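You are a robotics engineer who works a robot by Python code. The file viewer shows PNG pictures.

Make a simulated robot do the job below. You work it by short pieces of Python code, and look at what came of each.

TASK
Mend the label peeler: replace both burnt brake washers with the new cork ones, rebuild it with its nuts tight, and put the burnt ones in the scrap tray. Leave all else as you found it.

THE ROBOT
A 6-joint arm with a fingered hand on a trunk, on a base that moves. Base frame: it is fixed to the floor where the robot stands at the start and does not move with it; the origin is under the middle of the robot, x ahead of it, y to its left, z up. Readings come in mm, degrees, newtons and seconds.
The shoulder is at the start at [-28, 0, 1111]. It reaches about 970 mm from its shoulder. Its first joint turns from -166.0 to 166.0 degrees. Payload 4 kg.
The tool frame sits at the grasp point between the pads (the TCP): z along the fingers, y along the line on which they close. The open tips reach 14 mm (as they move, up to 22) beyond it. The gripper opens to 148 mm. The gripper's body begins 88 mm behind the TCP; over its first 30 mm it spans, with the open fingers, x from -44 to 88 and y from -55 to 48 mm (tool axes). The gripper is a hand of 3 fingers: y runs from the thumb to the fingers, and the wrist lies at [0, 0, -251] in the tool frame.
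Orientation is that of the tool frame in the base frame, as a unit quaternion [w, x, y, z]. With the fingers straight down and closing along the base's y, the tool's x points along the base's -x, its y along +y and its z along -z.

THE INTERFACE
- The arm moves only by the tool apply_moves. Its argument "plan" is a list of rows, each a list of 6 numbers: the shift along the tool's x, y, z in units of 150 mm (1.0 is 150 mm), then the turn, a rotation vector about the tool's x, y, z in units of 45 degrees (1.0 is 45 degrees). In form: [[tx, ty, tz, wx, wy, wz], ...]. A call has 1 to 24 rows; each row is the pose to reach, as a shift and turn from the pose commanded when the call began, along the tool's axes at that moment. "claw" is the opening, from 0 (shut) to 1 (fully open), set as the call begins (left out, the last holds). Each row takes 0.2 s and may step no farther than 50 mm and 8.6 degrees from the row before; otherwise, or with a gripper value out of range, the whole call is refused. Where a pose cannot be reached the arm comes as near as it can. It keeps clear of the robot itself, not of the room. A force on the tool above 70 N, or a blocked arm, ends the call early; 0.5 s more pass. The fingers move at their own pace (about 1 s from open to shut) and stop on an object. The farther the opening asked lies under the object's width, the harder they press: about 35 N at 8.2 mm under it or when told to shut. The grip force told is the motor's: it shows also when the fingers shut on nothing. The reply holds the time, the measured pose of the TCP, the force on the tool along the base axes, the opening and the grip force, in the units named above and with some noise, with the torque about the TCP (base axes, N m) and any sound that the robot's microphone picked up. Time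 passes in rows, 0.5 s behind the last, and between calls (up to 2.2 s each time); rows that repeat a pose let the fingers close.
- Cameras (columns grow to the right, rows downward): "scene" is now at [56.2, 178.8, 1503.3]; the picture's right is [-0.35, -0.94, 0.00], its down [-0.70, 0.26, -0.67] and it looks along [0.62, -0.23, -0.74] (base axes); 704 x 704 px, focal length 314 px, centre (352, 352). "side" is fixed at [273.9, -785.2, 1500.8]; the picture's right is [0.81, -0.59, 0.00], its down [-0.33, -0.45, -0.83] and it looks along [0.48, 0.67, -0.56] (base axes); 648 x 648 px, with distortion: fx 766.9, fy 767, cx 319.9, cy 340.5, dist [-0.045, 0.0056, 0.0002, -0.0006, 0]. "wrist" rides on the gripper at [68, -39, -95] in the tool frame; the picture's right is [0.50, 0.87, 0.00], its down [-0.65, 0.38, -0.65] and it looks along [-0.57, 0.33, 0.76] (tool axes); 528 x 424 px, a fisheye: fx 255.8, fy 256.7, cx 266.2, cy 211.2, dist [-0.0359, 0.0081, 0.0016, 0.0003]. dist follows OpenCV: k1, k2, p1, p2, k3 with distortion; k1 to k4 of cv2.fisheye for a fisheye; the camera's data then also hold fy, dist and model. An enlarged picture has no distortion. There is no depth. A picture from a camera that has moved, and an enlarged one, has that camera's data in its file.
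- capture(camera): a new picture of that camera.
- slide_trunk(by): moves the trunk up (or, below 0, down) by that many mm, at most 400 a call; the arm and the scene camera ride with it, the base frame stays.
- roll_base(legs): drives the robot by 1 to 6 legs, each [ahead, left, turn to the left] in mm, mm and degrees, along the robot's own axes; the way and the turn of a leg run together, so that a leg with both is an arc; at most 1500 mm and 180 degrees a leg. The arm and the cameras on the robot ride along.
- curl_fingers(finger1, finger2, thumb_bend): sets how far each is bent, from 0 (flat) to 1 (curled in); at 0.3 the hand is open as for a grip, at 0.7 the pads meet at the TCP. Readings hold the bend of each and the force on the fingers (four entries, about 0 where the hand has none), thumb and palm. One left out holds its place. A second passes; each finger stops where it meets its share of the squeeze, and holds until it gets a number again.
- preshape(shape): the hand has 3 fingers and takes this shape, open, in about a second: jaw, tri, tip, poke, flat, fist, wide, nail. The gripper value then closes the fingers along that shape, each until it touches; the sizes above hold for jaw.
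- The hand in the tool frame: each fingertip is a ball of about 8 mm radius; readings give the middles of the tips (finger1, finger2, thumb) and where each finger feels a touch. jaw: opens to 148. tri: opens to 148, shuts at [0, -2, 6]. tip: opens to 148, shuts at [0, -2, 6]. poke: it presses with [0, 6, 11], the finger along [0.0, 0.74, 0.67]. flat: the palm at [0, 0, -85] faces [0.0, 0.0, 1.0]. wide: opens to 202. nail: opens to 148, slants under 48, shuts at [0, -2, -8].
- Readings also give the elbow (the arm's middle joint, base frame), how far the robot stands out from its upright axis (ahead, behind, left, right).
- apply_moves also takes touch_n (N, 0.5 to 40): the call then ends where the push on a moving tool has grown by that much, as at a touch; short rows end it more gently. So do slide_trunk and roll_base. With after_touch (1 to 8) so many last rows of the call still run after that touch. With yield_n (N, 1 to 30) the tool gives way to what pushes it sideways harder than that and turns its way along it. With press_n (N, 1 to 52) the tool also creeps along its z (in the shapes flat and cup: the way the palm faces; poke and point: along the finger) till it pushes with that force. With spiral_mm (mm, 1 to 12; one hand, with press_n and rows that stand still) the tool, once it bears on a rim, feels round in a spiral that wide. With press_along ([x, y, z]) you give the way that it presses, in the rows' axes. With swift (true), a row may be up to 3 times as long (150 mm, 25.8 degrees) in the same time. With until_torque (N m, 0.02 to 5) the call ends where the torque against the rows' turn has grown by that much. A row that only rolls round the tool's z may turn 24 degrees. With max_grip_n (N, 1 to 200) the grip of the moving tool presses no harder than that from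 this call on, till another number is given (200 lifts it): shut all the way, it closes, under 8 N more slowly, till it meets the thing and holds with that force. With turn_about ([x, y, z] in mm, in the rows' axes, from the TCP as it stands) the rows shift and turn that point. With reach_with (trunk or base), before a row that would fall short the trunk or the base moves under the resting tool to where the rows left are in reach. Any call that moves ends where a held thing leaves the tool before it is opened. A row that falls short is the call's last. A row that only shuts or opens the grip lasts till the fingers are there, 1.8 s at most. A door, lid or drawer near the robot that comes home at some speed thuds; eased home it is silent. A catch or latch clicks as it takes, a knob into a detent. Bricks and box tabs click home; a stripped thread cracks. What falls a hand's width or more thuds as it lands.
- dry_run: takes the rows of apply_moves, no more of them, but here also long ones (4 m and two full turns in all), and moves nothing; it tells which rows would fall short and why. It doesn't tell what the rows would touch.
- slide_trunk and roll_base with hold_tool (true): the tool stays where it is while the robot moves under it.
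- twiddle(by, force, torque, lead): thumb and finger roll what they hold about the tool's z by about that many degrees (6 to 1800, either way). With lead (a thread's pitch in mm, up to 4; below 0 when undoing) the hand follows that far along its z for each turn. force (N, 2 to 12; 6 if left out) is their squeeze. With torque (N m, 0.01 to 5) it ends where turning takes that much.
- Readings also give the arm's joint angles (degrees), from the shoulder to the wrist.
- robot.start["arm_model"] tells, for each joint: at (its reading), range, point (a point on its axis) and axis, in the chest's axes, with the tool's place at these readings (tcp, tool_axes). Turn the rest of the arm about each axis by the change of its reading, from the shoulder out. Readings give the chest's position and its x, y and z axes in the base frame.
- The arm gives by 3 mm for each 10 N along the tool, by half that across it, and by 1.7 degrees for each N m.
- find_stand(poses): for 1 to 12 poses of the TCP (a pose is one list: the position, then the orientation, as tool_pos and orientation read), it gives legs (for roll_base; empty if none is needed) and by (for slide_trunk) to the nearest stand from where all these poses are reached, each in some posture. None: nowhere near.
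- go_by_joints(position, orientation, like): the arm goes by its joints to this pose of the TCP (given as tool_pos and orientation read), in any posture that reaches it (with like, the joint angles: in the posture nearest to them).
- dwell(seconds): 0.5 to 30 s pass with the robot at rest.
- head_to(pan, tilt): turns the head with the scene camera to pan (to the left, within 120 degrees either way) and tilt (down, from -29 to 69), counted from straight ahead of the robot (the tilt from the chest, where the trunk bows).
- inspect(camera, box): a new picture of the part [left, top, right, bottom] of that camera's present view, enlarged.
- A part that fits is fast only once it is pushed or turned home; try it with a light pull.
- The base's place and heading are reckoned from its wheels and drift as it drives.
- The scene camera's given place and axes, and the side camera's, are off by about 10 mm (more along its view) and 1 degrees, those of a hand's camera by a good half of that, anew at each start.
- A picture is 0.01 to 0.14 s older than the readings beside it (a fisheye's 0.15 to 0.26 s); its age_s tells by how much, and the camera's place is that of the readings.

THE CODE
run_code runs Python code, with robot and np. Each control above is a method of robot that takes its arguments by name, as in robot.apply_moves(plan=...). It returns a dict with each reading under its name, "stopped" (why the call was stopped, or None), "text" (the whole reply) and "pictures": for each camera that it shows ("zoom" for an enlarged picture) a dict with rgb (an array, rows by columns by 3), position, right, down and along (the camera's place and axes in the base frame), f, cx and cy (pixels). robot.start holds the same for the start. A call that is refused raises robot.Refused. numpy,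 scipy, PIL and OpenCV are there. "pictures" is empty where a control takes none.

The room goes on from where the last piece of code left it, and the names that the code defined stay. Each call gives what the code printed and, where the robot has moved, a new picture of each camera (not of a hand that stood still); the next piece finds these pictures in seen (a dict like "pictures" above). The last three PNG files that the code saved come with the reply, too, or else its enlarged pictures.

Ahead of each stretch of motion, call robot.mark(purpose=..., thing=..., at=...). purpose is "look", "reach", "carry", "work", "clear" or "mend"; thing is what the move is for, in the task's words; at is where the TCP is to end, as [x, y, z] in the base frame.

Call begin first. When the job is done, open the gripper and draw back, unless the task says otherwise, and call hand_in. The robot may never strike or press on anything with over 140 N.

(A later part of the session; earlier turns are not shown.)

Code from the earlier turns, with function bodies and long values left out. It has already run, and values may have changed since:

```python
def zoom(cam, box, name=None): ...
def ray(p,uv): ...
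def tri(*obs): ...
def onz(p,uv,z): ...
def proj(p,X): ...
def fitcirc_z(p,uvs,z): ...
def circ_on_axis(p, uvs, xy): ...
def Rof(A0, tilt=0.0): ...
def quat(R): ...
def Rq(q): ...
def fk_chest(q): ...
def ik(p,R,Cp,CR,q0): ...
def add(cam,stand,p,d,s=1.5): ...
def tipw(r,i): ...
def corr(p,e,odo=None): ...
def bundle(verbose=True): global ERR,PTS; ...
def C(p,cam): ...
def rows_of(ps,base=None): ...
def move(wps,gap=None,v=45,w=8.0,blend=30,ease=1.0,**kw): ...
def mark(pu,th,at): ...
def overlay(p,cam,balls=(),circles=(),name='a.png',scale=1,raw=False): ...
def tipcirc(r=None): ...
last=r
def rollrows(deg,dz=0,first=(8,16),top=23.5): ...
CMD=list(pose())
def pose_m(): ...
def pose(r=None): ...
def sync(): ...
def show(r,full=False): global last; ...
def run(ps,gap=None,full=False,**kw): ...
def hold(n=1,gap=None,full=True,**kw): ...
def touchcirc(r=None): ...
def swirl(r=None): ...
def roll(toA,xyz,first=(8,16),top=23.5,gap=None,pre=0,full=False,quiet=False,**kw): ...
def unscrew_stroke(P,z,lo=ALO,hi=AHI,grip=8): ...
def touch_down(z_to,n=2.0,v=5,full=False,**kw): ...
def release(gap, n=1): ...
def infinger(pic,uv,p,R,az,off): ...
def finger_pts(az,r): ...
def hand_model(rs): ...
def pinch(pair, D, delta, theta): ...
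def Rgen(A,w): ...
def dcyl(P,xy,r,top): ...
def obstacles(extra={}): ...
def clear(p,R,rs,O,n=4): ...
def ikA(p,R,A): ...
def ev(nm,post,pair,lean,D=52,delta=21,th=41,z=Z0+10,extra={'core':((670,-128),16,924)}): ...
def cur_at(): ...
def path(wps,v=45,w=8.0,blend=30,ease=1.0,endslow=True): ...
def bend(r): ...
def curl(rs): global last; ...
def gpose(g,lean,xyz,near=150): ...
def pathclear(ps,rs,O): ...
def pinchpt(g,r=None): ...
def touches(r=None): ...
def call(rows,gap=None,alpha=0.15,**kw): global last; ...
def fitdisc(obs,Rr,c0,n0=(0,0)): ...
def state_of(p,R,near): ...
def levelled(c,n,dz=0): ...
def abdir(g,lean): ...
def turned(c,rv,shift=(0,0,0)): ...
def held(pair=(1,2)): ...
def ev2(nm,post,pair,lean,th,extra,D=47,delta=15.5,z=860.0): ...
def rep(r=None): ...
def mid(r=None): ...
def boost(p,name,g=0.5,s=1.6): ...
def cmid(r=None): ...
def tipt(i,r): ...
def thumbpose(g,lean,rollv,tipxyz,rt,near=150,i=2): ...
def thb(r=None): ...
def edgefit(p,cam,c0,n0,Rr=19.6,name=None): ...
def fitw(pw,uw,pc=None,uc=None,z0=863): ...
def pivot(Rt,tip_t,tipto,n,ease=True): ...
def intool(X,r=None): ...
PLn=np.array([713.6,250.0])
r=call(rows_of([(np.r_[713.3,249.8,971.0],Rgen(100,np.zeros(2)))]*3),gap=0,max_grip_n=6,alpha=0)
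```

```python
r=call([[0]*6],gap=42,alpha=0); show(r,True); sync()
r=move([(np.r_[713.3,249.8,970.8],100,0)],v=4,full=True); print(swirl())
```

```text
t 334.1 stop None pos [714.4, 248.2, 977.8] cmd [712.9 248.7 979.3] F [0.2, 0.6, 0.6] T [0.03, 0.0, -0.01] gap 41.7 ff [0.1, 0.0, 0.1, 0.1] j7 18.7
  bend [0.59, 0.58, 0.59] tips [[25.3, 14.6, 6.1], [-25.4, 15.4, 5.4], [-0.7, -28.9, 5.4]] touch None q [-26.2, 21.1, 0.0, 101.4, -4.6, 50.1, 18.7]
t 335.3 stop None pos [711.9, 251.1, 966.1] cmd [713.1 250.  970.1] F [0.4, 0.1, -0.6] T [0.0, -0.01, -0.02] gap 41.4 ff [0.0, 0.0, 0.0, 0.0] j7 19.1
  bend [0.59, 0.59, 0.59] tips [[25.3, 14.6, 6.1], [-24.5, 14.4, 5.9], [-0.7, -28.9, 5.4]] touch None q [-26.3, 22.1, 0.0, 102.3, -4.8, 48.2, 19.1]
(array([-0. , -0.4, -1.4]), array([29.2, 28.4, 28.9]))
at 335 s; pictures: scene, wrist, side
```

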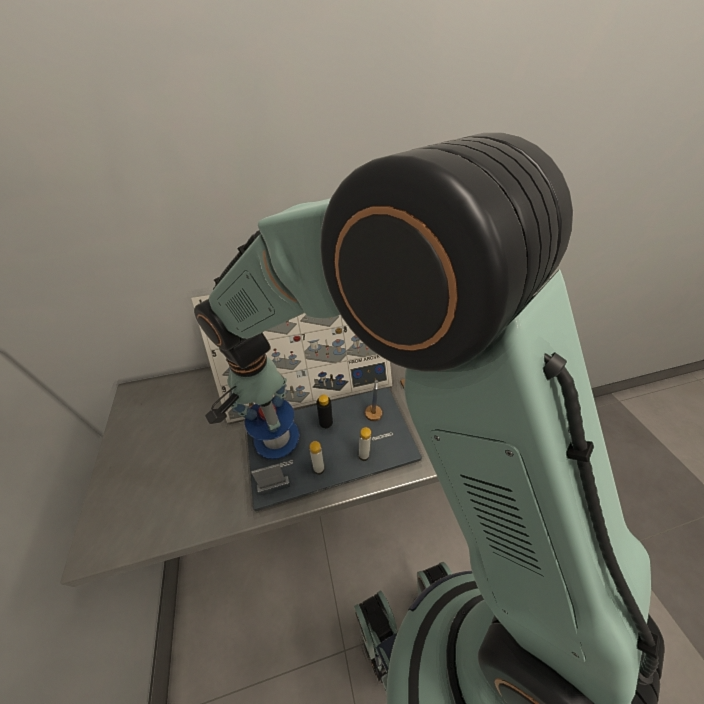

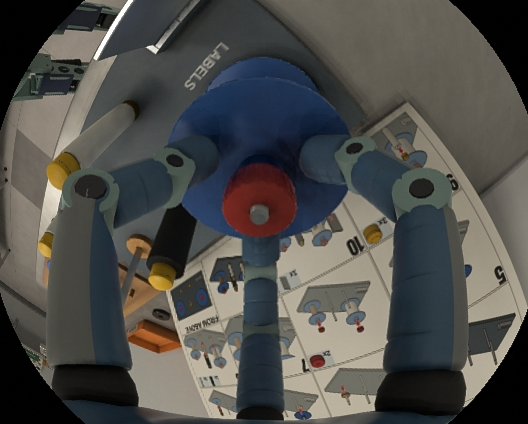

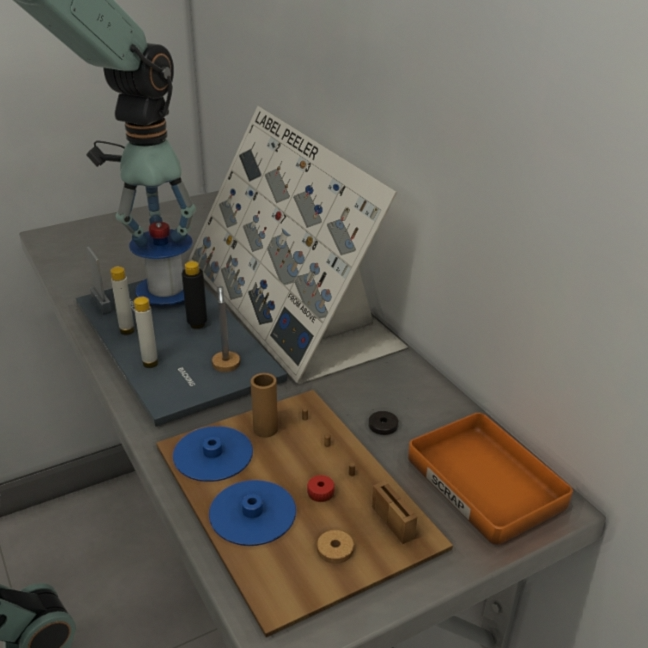

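```python
sync()
mark('reach','left nut',np.r_[713.3,249.8,971])
r=move([(np.r_[713.3,249.8,970.8],100,0)],v=4,full=False)
r=call([[0]*6],gap=0,max_grip_n=8,alpha=0); show(r,True); print(r.get('mean force'),touchcirc(),swirl())
```

```text
t 336.0 stop None pos [714.1, 250.8, 970.1] cmd [713.4 250.  970.7] F [0.5, -0.1, 0.1] T [-0.02, 0.0, 0.01] gap 41.4 ff [0.0, 0.0, 0.1, 0.0] j7 18.9
t 337.3 stop None pos [713.7, 248.0, 975.0] cmd [713.4 250.  970.7] F [-1.8, -0.8, 9.0] T [-0.02, 0.08, -0.01] gap 14.7 ff [0.7, 0.7, 1.5, 0.0] j7 18.8
  bend [0.64, 0.63, 0.66] tips [[16.0, 10.6, 6.7], [-16.8, 10.2, 6.8], [0.6, -18.8, 7.8]] touch [[12.5, 7.4, 7.4], [-13.5, 8.1, 6.9], [-0.3, -14.9, 8.0]] q [-26.2, 21.4, 0.0, 101.6, -4.6, 49.6, 18.8]
[-1.08, -1.11, 4.35] (array([713.98, 247.36, 967.57]), np.float64(30.1)) (array([ 3.5, -1.3,  1.8]), array([19.2, 19.7, 18.8]))
at 337 s; pictures: scene, wrist, side
```

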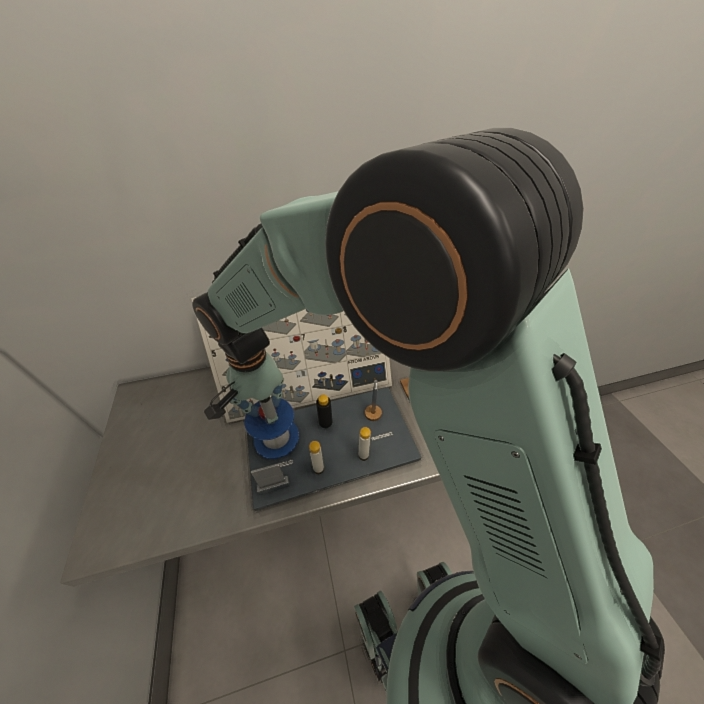

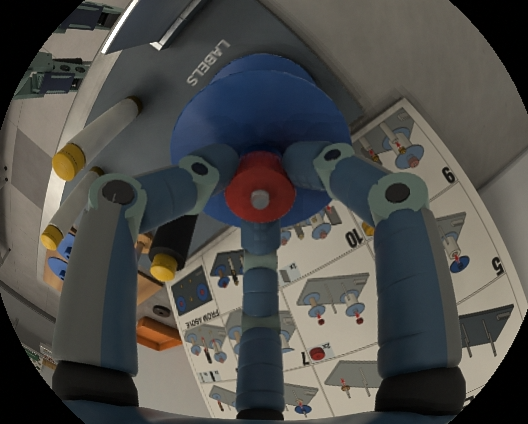

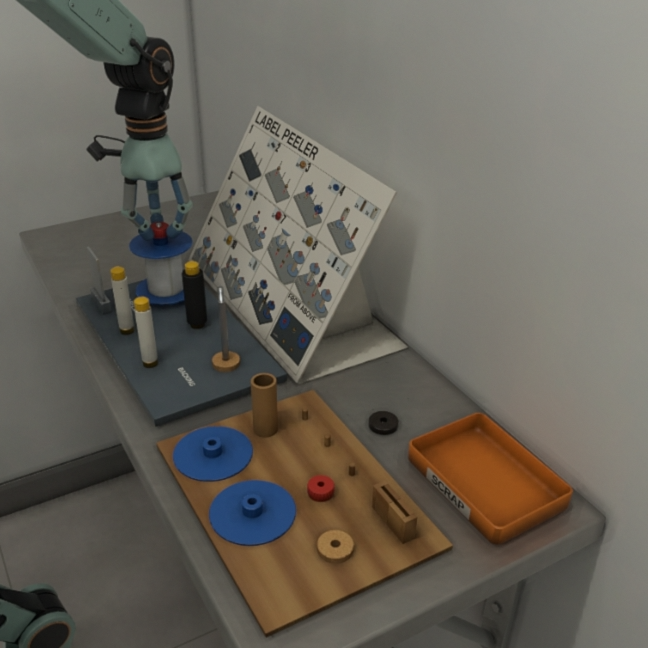

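```python
for k in range(3):
    r=robot.dwell(seconds=0.5); show(r,True); print('   mean',r.get('mean force'),'grip',r['finger_force'],touchcirc(),swirl())
ps_=zoom('side',[125,190,205,270],'b.png')
```

```text
t 337.8 stop None pos [713.1, 249.9, 976.5] cmd [713.4 250.  970.7] F [-2.9, -2.8, 19.3] T [-0.05, 0.04, 0.01] gap 16.8 ff [0.0, 0.1, 0.0, 0.0] j7 18.8
  bend [0.65, 0.64, 0.66] tips [[13.8, 8.3, 6.5], [-16.1, 10.0, 5.7], [0.1, -16.7, 7.2]] touch None q [-26.2, 21.3, 0.0, 101.5, -4.6, 49.7, 18.8]
   mean [-2.41, -2.3, 17.31] grip 8.4 None (array([ 1. , -1.8,  0.3]), array([16.1, 19. , 16.7]))
t 338.3 stop None pos [713.4, 249.3, 976.6] cmd [713.4 250.  970.7] F [-2.4, -1.4, 9.5] T [0.0, 0.09, 0.0] gap 17.5 ff [6.5, 6.5, 8.5, 0.1] j7 18.8
  bend [0.65, 0.65, 0.66] tips [[13.8, 8.3, 6.5], [-16.4, 8.5, 5.6], [0.0, -17.5, 6.3]] touch [[13.0, 7.0, 5.5], [-13.5, 8.7, 6.0], [-0.3, -15.3, 6.1]] q [-26.2, 21.4, 0.0, 101.6, -4.6, 49.7, 18.8]
   mean [-3.15, -2.42, 15.31] grip 8.3 (array([713.62, 248.6 , 970.73]), np.float64(30.8)) (array([1. , 2.6, 0. ]), array([16.1, 18.5, 17.5]))
t 338.8 stop None pos [713.4, 249.3, 976.7] cmd [713.4 250.  970.7] F [-3.1, -3.0, 17.6] T [-0.03, 0.05, 0.04] gap 17.5 ff [0.0, 0.0, 0.0, 0.1] j7 18.8
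  bend [0.65, 0.65, 0.66] tips [[13.8, 8.3, 6.5], [-16.4, 8.5, 5.6], [0.0, -17.5, 6.3]] touch None q [-26.2, 21.4, 0.0, 101.5, -4.6, 49.7, 18.8]
   mean [-2.86, -2.18, 15.79] grip 7.9 None (array([1. , 2.6, 0. ]), array([16.1, 18.5, 17.5]))
at 339 s; pictures: scene, wrist, side, b.png
```

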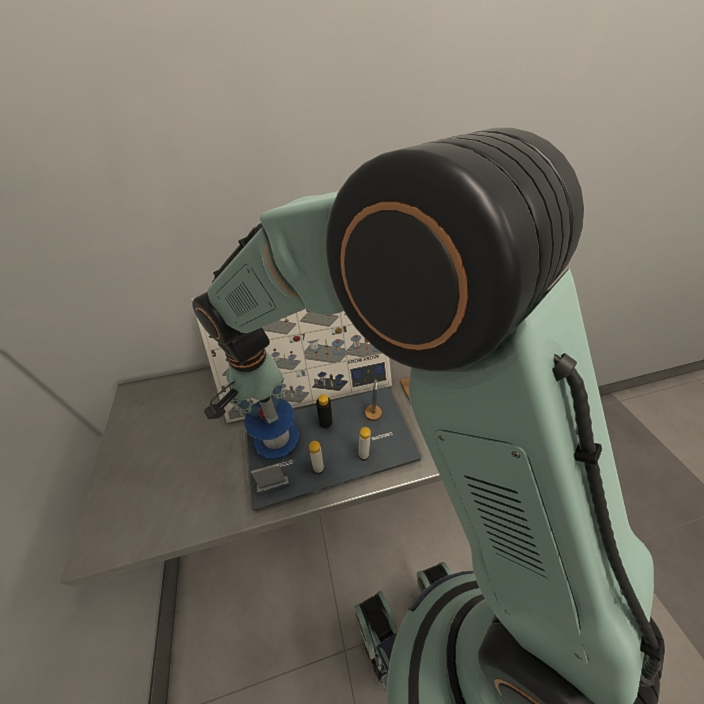

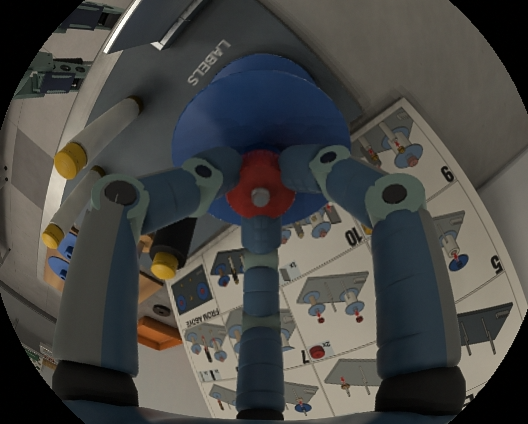

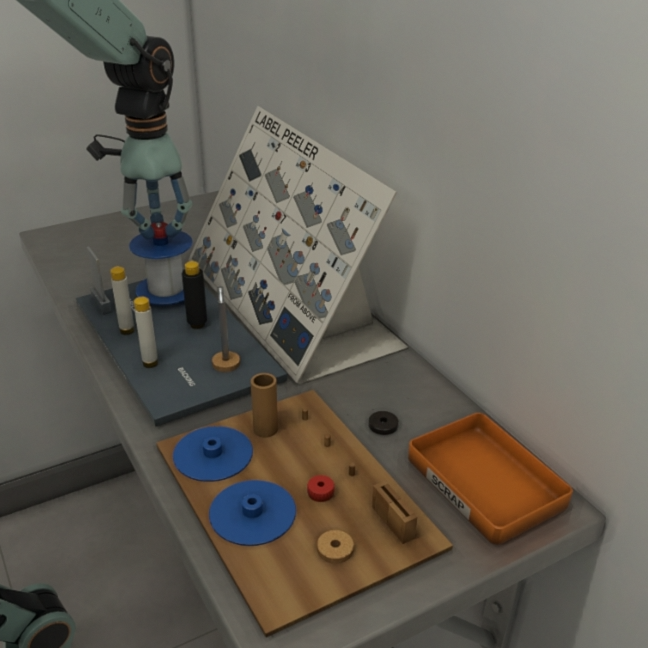

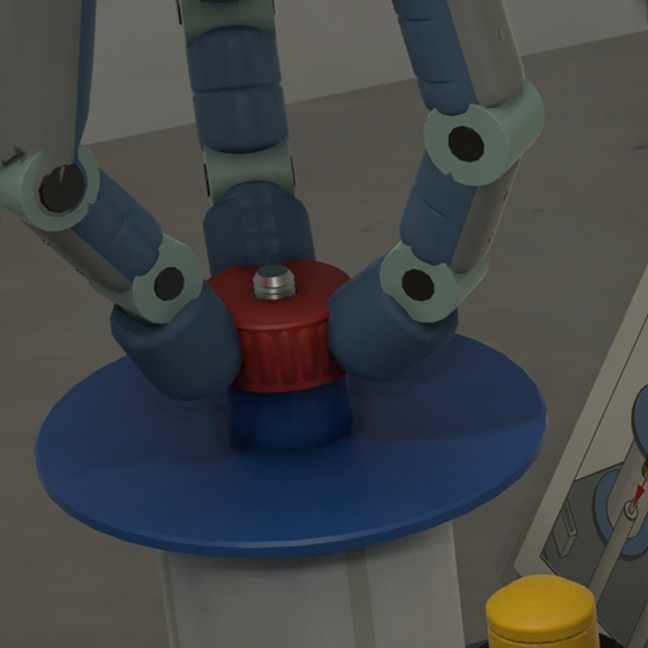

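```python
import inspect as _i
pw=robot.capture(camera='wrist')['pictures']['wrist']
ps_=robot.capture(camera='side')['pictures']['side']
pc=robot.capture(camera='scene')['pictures']['scene']
def zat(cam,P,half,name):
    p=robot.capture(camera=cam)['pictures'][cam]
    u=np.array(proj(p,np.array(P,float))).ravel()
    return zoom(cam,[int(u[0]-half),int(u[1]-half),int(u[0]+half),int(u[1]+half)],name)
z1=zat('wrist',[713.4,249.3,965],70,'a.png')
z2=zat('side',[713.4,249.3,965],54,'b.png')
z3=zat('scene',[713.4,249.3,965],45,'c.png')
```

```text
at 339 s; pictures: a.png, b.png, c.png
```

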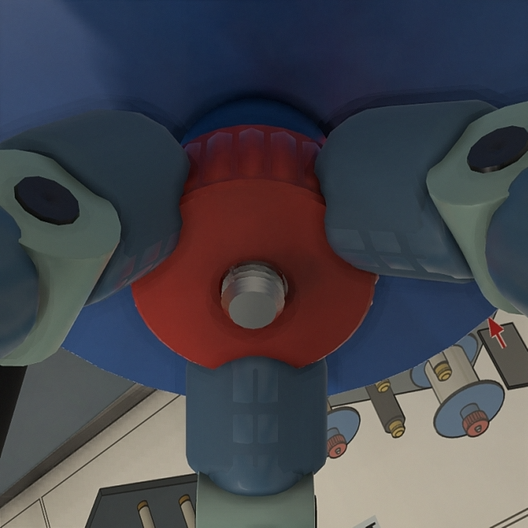

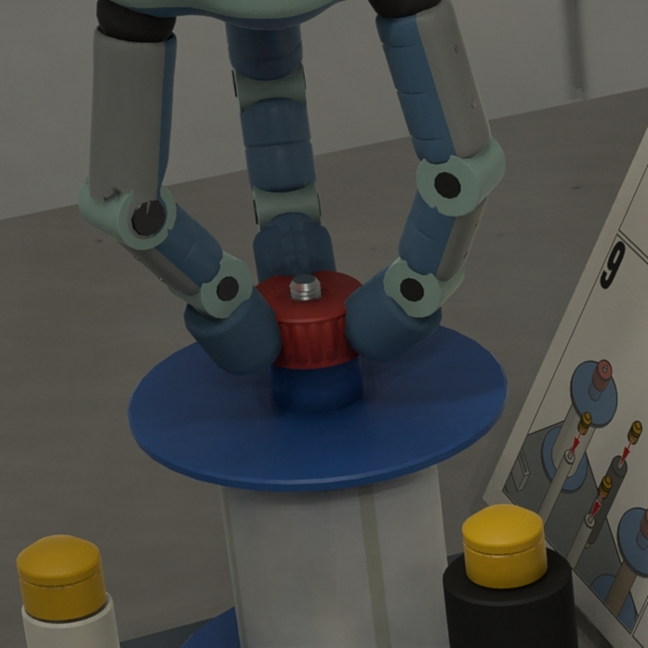

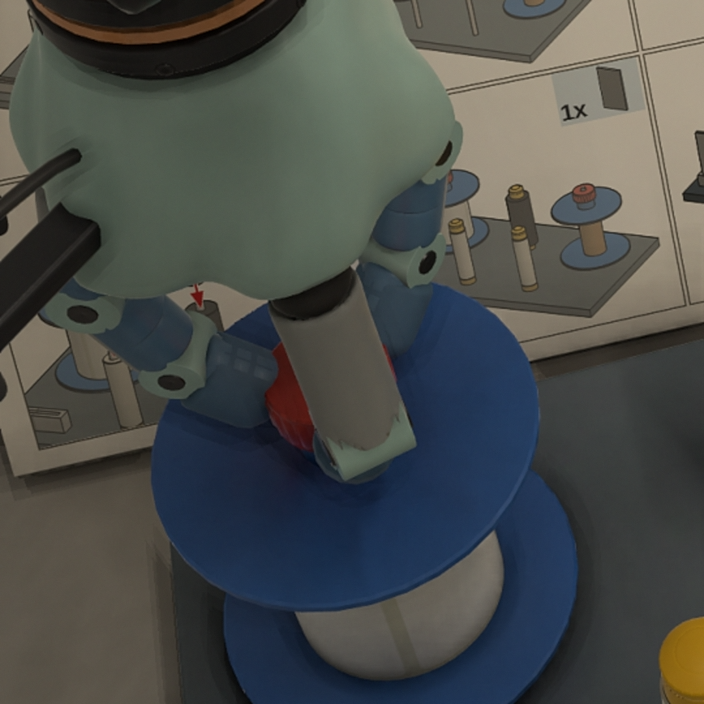

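```python
w0=z1
mark('work','left nut',[713.4,249.6,972])
r=roll(160,[713.4,250,971.5],first=(6,10),top=12,gap=0,max_grip_n=12,until_torque=0.9,full=True,alpha=0)
print(swirl(),touchcirc())
z1=zat('wrist',[713.4,249.3,965],70,'a.png')
z2=zat('side',[713.4,249.3,965],54,'b.png')
```

```text
t 340.5 stop None pos [711.7, 249.0, 974.2] cmd [713.4 250.  971.5] F [-8.5, -3.1, 8.6] T [-0.11, -0.04, -0.14] gap 16.1 ff [0.0, 0.0, 0.0, 0.1] j7 -40.7
  bend [0.67, 0.64, 0.66] tips [[14.5, 3.7, 4.9], [-18.6, 6.1, 5.6], [-0.3, -15.5, 5.7]] touch None q [-26.3, 21.4, 0.0, 101.9, -4.9, 49.6, -40.7]
(array([-15.7,  11.8,  -1.1]), array([15. , 19.6, 15.5])) None
at 340 s; pictures: scene, wrist, side, a.png, b.png
```

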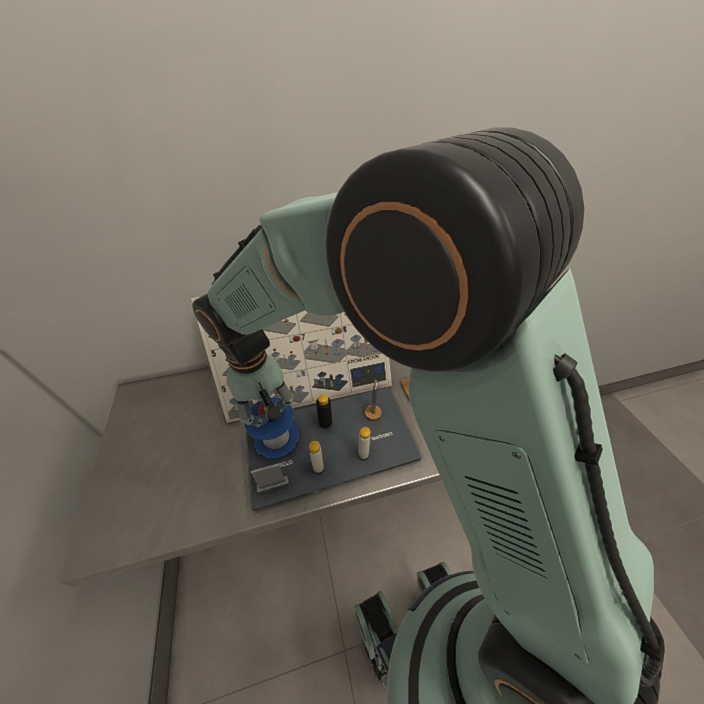

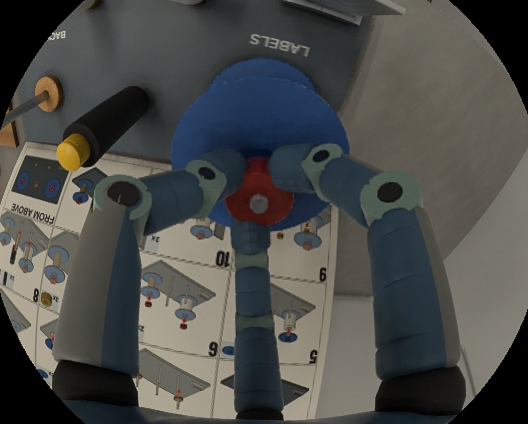

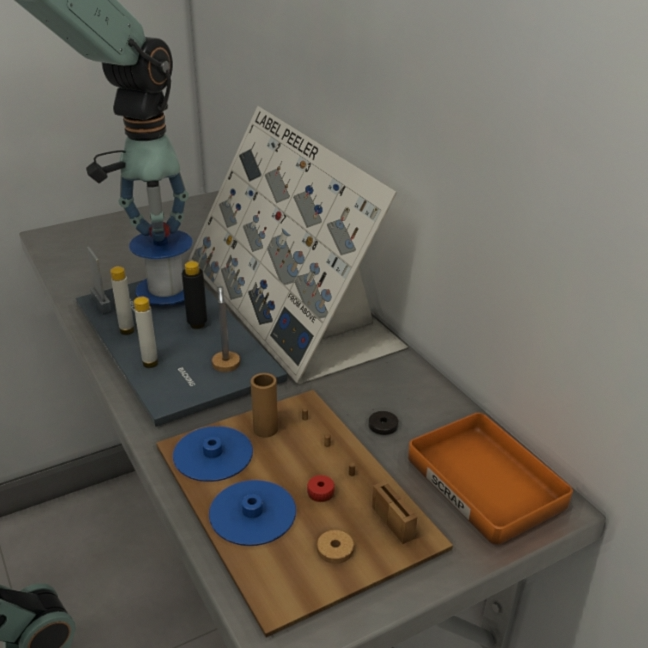

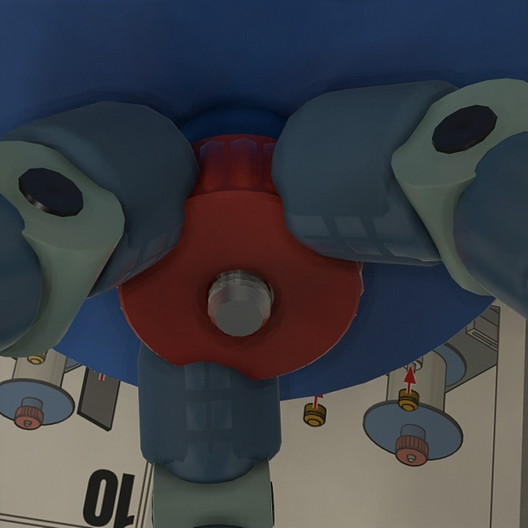

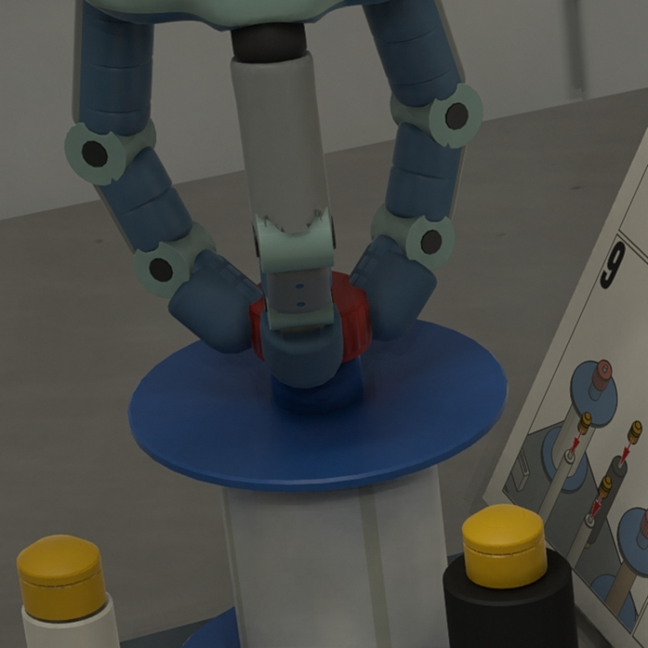

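```python
print(last['text'])
def scan(o,name,depth=0):
    if isinstance(o,dict) and 'fingertips' in o:
        print(name,o.get('clock'),o.get('shape'),o['tool_pos'],o['finger_gap'],o['finger_force'],o['finger forces'],o['fingertips'],o['contact_force'])
    elif depth<2 and isinstance(o,(list,tuple)) and len(o)<500:
        for i,x in enumerate(o): scan(x,f'{name}[{i}]',depth+1)
    elif depth<2 and isinstance(o,dict) and len(o)<100:
        for i,x in o.items(): scan(x,f'{name}[{i}]',depth+1)
for k,v in list(globals().items()):
    if not k.startswith('_'): scan(v,k)
import os; print(sorted(os.listdir('.'))[:100])
```

```text
clock: 340.5
tool_pos: [711.7, 249.0, 974.2]
orientation: [-0.001, 0.176, 0.984, -0.001]
contact_force: [-8.5, -3.1, 8.6]
torque: [-0.11, -0.04, -0.14]
finger_gap: 16.1
finger_force: 12.0
shape: tip
bend: [0.67, 0.64, 0.66]
finger forces: [0.0, 0.0, 0.1, 0.0, 0.0, 0.1]
fingertips: [[14.5, 3.7, 4.9], [-18.6, 6.1, 5.6], [-0.3, -15.5, 5.7]]
joint angles: [-26.3, 21.4, 0.0, 101.9, -4.9, 49.6, -40.7]
elbow: [459.9, 110.0, 1419.2]
joints allow a turn about the tool's z of: [210.0, -130.0]
trunk travel left (down, up): [-262.0, 55.0]
robot x, y, heading: [290.9, 37.4, -0.5]
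stands out: [484.0, 287.0, 355.0, 260.0]
chest position: [228.3, 36.9, 1116.3]
chest axes: [[0.9897, -0.0043, -0.1434], [0.0045, 1.0, 0.0005], [0.1433, -0.0011, 0.9897]]
head pan, tilt: [-20.6, 48.1]
r 340.5 tip [711.7, 249.0, 974.2] 16.1 12.0 [0.0, 0.0, 0.1, 0.0, 0.0, 0.1] [[14.5, 3.7, 4.9], [-18.6, 6.1, 5.6], [-0.3, -15.5, 5.7]] [-8.5, -3.1, 8.6]
last 340.5 tip [711.7, 249.0, 974.2] 16.1 12.0 [0.0, 0.0, 0.1, 0.0, 0.0, 0.1] [[14.5, 3.7, 4.9], [-18.6, 6.1, 5.6], [-0.3, -15.5, 5.7]] [-8.5, -3.1, 8.6]
st1 2.3 jaw [606.4, -223.1, 1133.3] 147.8 0.1 [0.1, 0.1, 0.0, 0.1, 0.0, 0.0] [[70.8, 40.5, 5.8], [-71.2, 41.8, 5.4], [-0.2, -82.0, 5.9]] [0.2, 0.3, -0.2]
st2 5.3 tip [685.5, 20.2, 1014.0] 50.7 0.1 [0.0, 0.1, 0.1, 0.0, 0.1, 0.0] [[20.7, 11.9, 2.0], [-20.0, 11.9, 1.7], [0.4, -32.0, 4.0]] [0.3, 0.0, 0.4]
st3 5.8 tip [685.6, 20.1, 1014.1] 56.0 0.1 [0.1, 0.1, 0.0, 0.0, 0.0, 0.0] [[30.1, 17.8, 6.5], [-30.0, 17.9, 5.3], [0.2, -35.7, 5.6]] [0.1, -0.6, 0.3]
st4 8.7 tip [689.0, 23.4, 971.5] 28.2 4.2 [0.3, 0.1, 0.0, 0.0, 0.3, 0.1] [[17.6, 10.2, 5.3], [-15.8, 9.8, 5.6], [-0.7, -21.7, 5.3]] [1.4, 0.2, 1.0]
st5 9.2 tip [689.0, 23.8, 971.2] 25.8 9.7 [4.7, 2.4, 0.0, 0.0, 4.6, 0.0] [[14.9, 9.5, 3.9], [-14.0, 9.2, 3.9], [0.7, -19.5, 5.2]] [2.2, 2.3, 1.2]
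st6 35.3 tip [687.4, 20.3, 1002.1] 51.9 0.1 [0.1, 0.0, 0.1, 0.1, 0.0, 0.0] [[29.0, 17.0, 6.6], [-29.8, 16.2, 6.2], [0.4, -34.4, 6.4]] [0.4, -0.4, -0.1]
st7 43.4 tip [697.3, 20.6, 1005.1] 49.7 0.0 [0.0, 0.1, 0.1, 0.0, 0.0, 0.0] [[27.8, 17.0, 5.3], [-29.2, 16.6, 5.7], [-0.4, -32.0, 4.9]] [-0.3, -0.4, 0.5]
['.link', '.mark', '.new', '.shown', 'a.png', 'b.png', 'c.png', 'c1.png', 'c2.png', 'c3.png', 'now.json', 'now_scene.png', 'now_side.png', 'now_wrist.png', 'pics', 'printed.txt']
at 340 s; pictures: none, as the robot has not moved
```

```python
w1=z1; s1=z2
r=roll(274,[713.4,250,972.2],first=(8,14),top=18,gap=0,max_grip_n=10,until_torque=0.8,full=True,alpha=0)
print(swirl(),touchcirc())
z1=zat('wrist',[713.4,249.3,965],70,'a.png')
z2=zat('side',[713.4,249.3,965],54,'b.png')
```

```text
t 342.4 stop None pos [715.3, 247.2, 973.8] cmd [713.4 250.  972.2] F [4.2, -5.9, 4.1] T [-0.02, -0.03, 0.0] gap 15.5 ff [12.2, 10.4, 11.3, 0.0] j7 -155.1
  bend [0.67, 0.64, 0.66] tips [[14.7, 3.1, 5.4], [-16.9, 7.5, 5.6], [-0.3, -15.5, 5.7]] touch [[13.3, 3.6, 5.3], [-15.2, 8.1, 6.1], [0.3, -13.3, 6.0]] q [-26.2, 21.5, 0.0, 101.8, -5.2, 49.1, -155.1]
(array([-18.1,   6.1,  -1.1]), array([15. , 18.5, 15.5])) (array([713.6 , 248.68, 968.  ]), np.float64(30.1))
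at 342 s; pictures: scene, wrist, side, a.png, b.png
```

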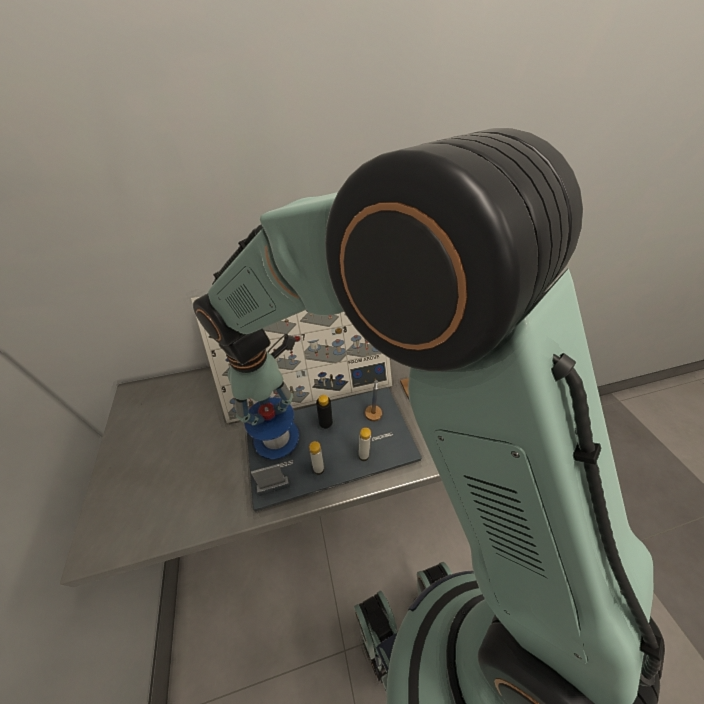

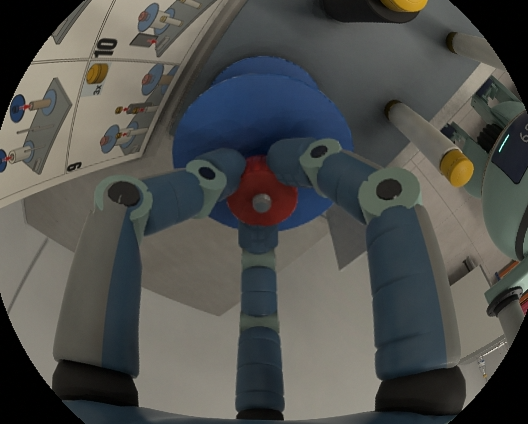

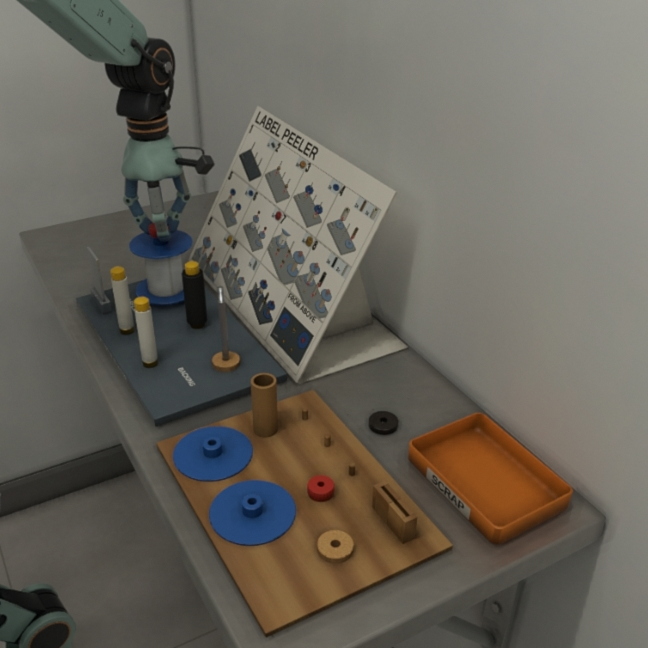

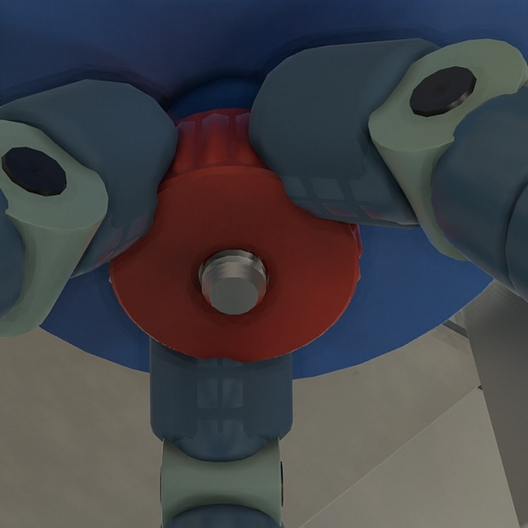

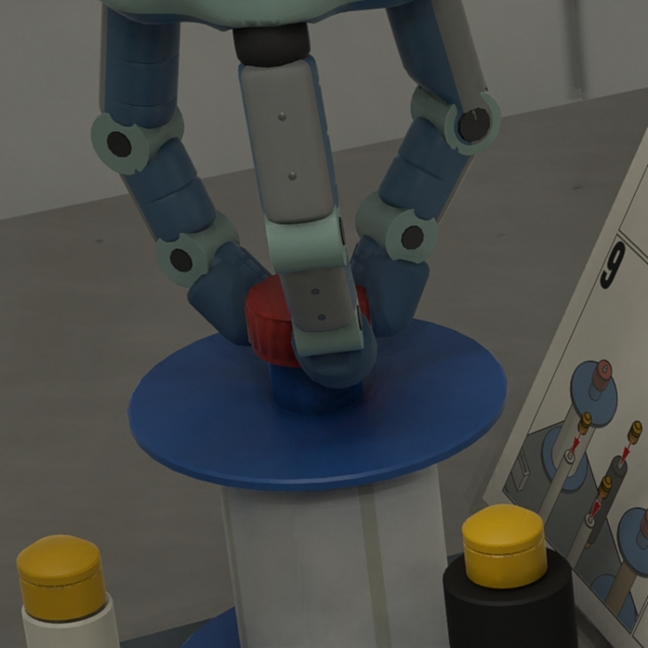

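```python
PLn=np.array([713.6,249.4])
mark('work','left nut',[*PLn,972.5])
r=unscrew_stroke(PLn,971.3,lo=-45,hi=274,grip=8)
```

```text
t 351.7 open err [2.  0.1 0.7] | stop None pos [715.2, 248.5, 973.3] F [2.5, -0.2, 0.4] Tz -0.04 gap 25.4 ff [6.5, 6.5, 8.7] swirl [-4.2  0.9 -0.6] (array([714.38, 248.56, 967.6 ]), np.float64(31.1))
at 352 s; pictures: scene, wrist, side
```

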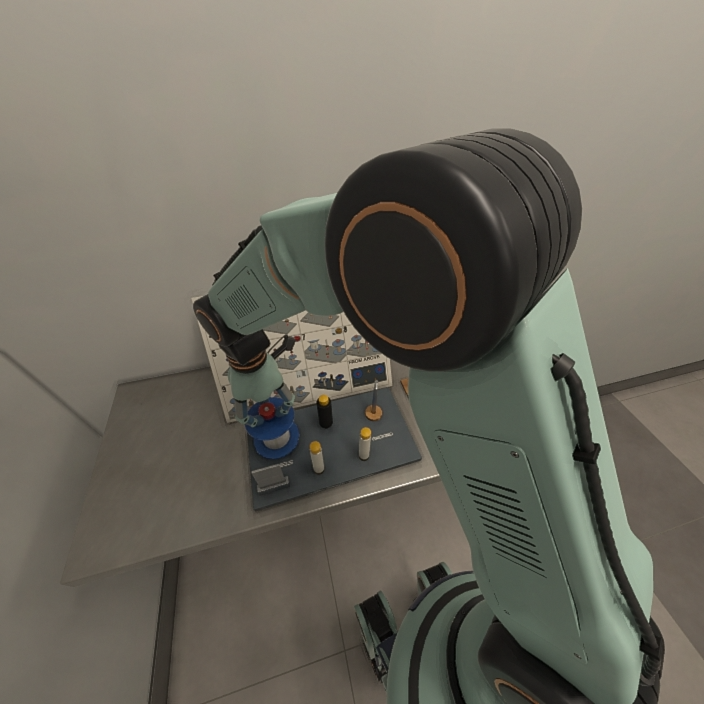

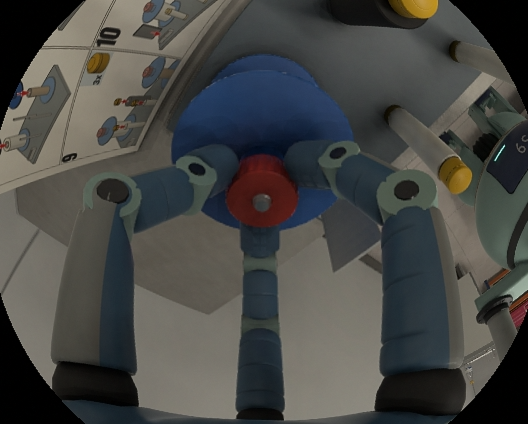

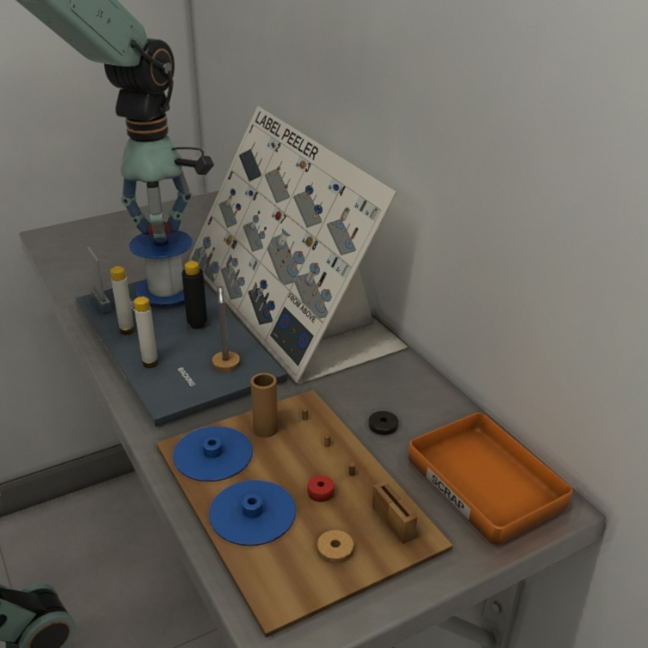

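```python
PLn=np.array([713.8,249.2])
mark('work','left nut',[*PLn,974.8])
r=unscrew_stroke(PLn,972.5,lo=-46,hi=276,grip=8)
if not r['stopped'] and np.linalg.norm(r['contact_force'])<10:
    r=unscrew_stroke(PLn,973.6,lo=-46,hi=276,grip=8)
z1=zat('wrist',[713.4,249.3,968],70,'a.png')
z2=zat('side',[713.4,249.3,965],54,'b.png')
```

```text
t 359.8 open err [-0.5  1.   0.9] | stop None pos [712.8, 250.2, 973.7] F [-0.3, -0.7, 0.1] Tz -0.01 gap 28.4 ff [5.9, 4.6, 4.8] swirl [ 0.3 -1.8  1.1] (array([712.42, 250.59, 968.33]), np.float64(31.6))
t 367.9 open err [-0.9  0.5 -2.5] | stop None pos [714.2, 248.7, 972.9] F [-1.7, -0.1, -0.3] Tz -0.01 gap 27.2 ff [7.6, 6.7, 5.6] swirl [ 1.4 -1.5 -4. ] (array([714.17, 248.24, 967.4 ]), np.float64(30.9))
at 368 s; pictures: scene, wrist, side, a.png, b.png
```

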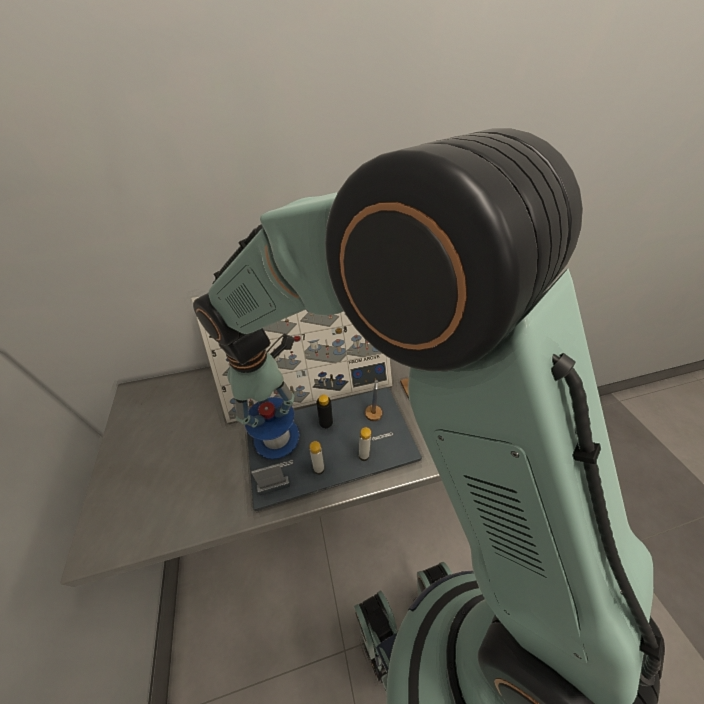

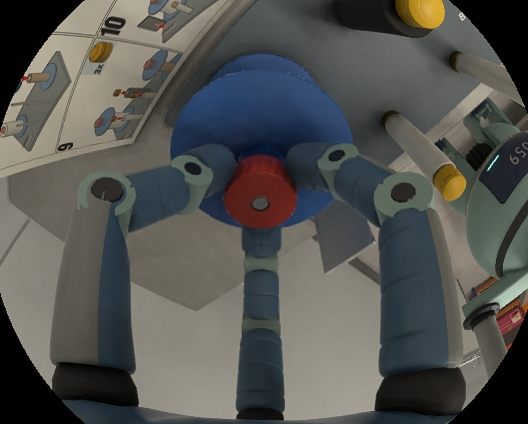

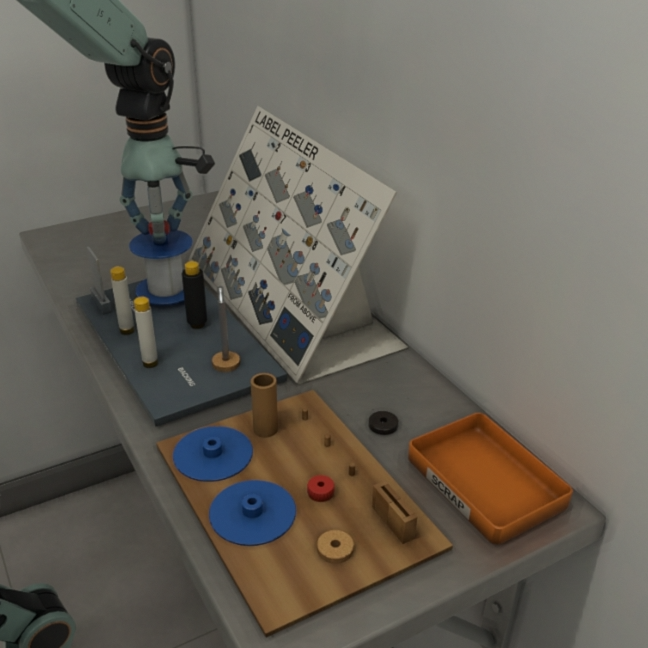

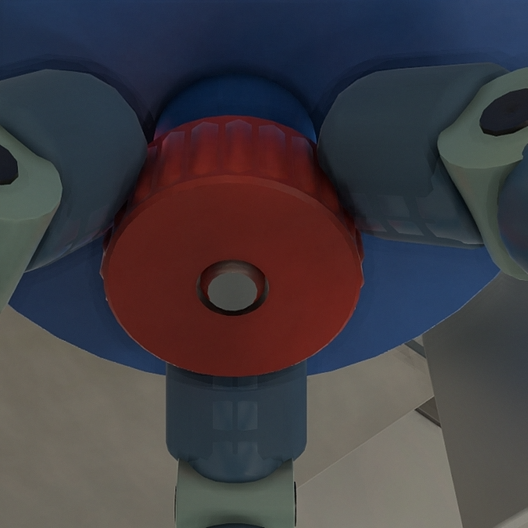

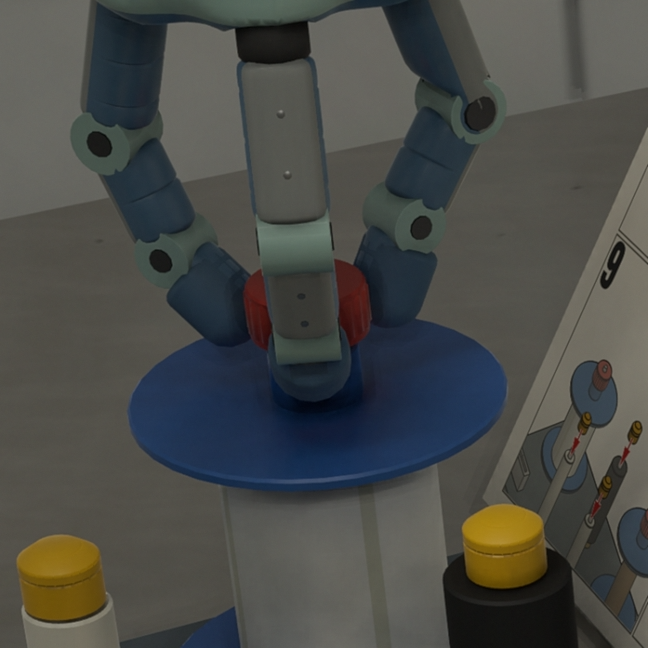

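```python
zc=zoom('scene',[50,330,330,610],'c.png')
for nm,uv in {'bench FL':(64,581),'bench BL':(119,383),'bench front@base':(250,528),'base FL':(254,507),'base BL':(243,422),'card BL':(227,422),'bench front R':(430,478)}.items():
    print(nm,np.round(onz(C(seen['scene'],'scene'),uv,836 if 'base ' not in nm else 848),0))
```

```text
bench FL [590. 653. 836.]
bench BL [1034.  611.  836.]
bench front@base [557. 339. 836.]
base FL [587. 324. 848.]
base BL [787. 317. 848.]
card BL [809. 355. 836.]
bench front R [515. -33. 836.]
at 368 s; pictures: c.png
```

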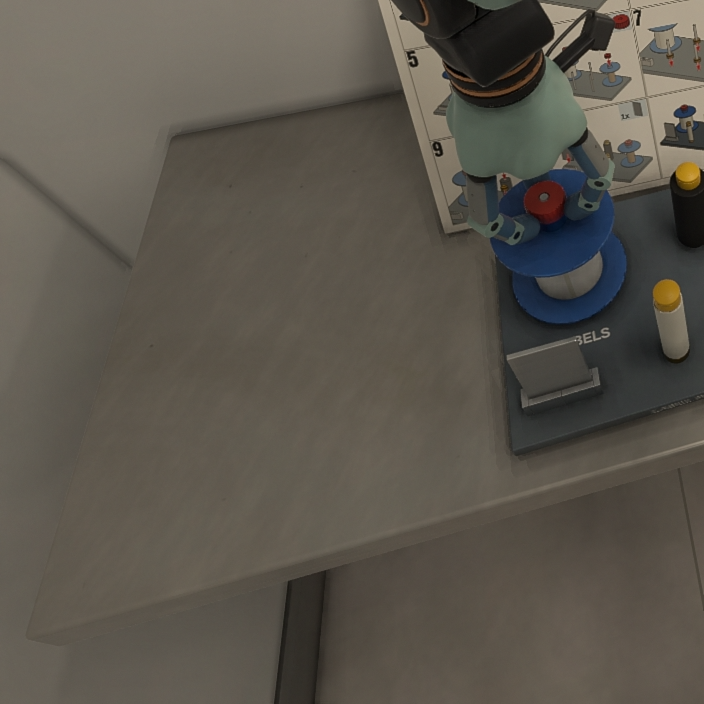

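```python
PLn=np.array([713.6,249.3])
mark('work','left nut',[*PLn,979])
r=roll(-46,[*PLn,977.5],first=(4,14),gap=46,quiet=True,alpha=0.3); show(r)
if not r['stopped']:
    r=roll(277,[*PLn,979.3],first=(8,16),gap=0,max_grip_n=8,pre=1,alpha=0,full=True); print(touchcirc())
    p,A,t=cur_at()
    r=run(path([([p[0],p[1],p[2]+6],A,t)],v=3,ease=0),touch_n=4,full=True); print(touchcirc())
z1=zat('wrist',[713.4,249.3,974],70,'a.png')
z2=zat('side',[713.4,249.3,970],54,'b.png')
```

```text
t 371.6 stop None pos [712.9, 248.8, 977.2] cmd [713.4 249.2 977.4] F [0.2, 0.6, -0.1] T [-0.01, 0.03, 0.01] gap 45.4 ff [0.1, 0.0, 0.0, 0.1] j7 164.9
t 376.4 stop None pos [714.1, 248.8, 978.4] cmd [713.6 249.3 979.3] F [-0.4, -0.3, 0.7] T [-0.06, 0.0, -0.01] gap 25.6 ff [5.9, 4.9, 5.7, 0.1] j7 -158.1
  bend [0.63, 0.63, 0.64] tips [[18.8, 11.0, 6.8], [-19.0, 11.1, 5.7], [-0.5, -19.8, 6.6]] touch [[14.2, 8.1, 5.9], [-13.4, 9.1, 5.8], [-1.2, -15.1, 6.8]] q [-26.2, 21.0, 0.0, 101.5, -4.9, 49.9, -158.1]
(array([713.4 , 248.6 , 972.23]), np.float64(31.8))
t 377.4 stop stopped in row 2: the force on the tool changed by as much as was asked; the commanded pose now lies on the row's line, as far along as the tool got pos [714.2, 248.8, 978.8] cmd [713.7 249.2 979.2] F [0.0, -0.7, -1.7] T [-0.04, -0.03, -0.01] gap 24.3 ff [7.0, 5.9, 7.1, 0.1] j7 -158.0
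  bend [0.63, 0.63, 0.64] tips [[18.8, 11.0, 6.8], [-19.0, 11.1, 5.7], [-0.5, -19.8, 6.6]] touch [[13.8, 8.0, 6.1], [-12.9, 9.7, 5.7], [-1.5, -13.6, 5.9]] q [-26.2, 20.9, 0.0, 101.5, -4.9, 49.9, -158.0]
(array([712.66, 248.62, 972.9 ]), np.float64(30.5))
at 377 s; pictures: scene, wrist, side, a.png, b.png
```

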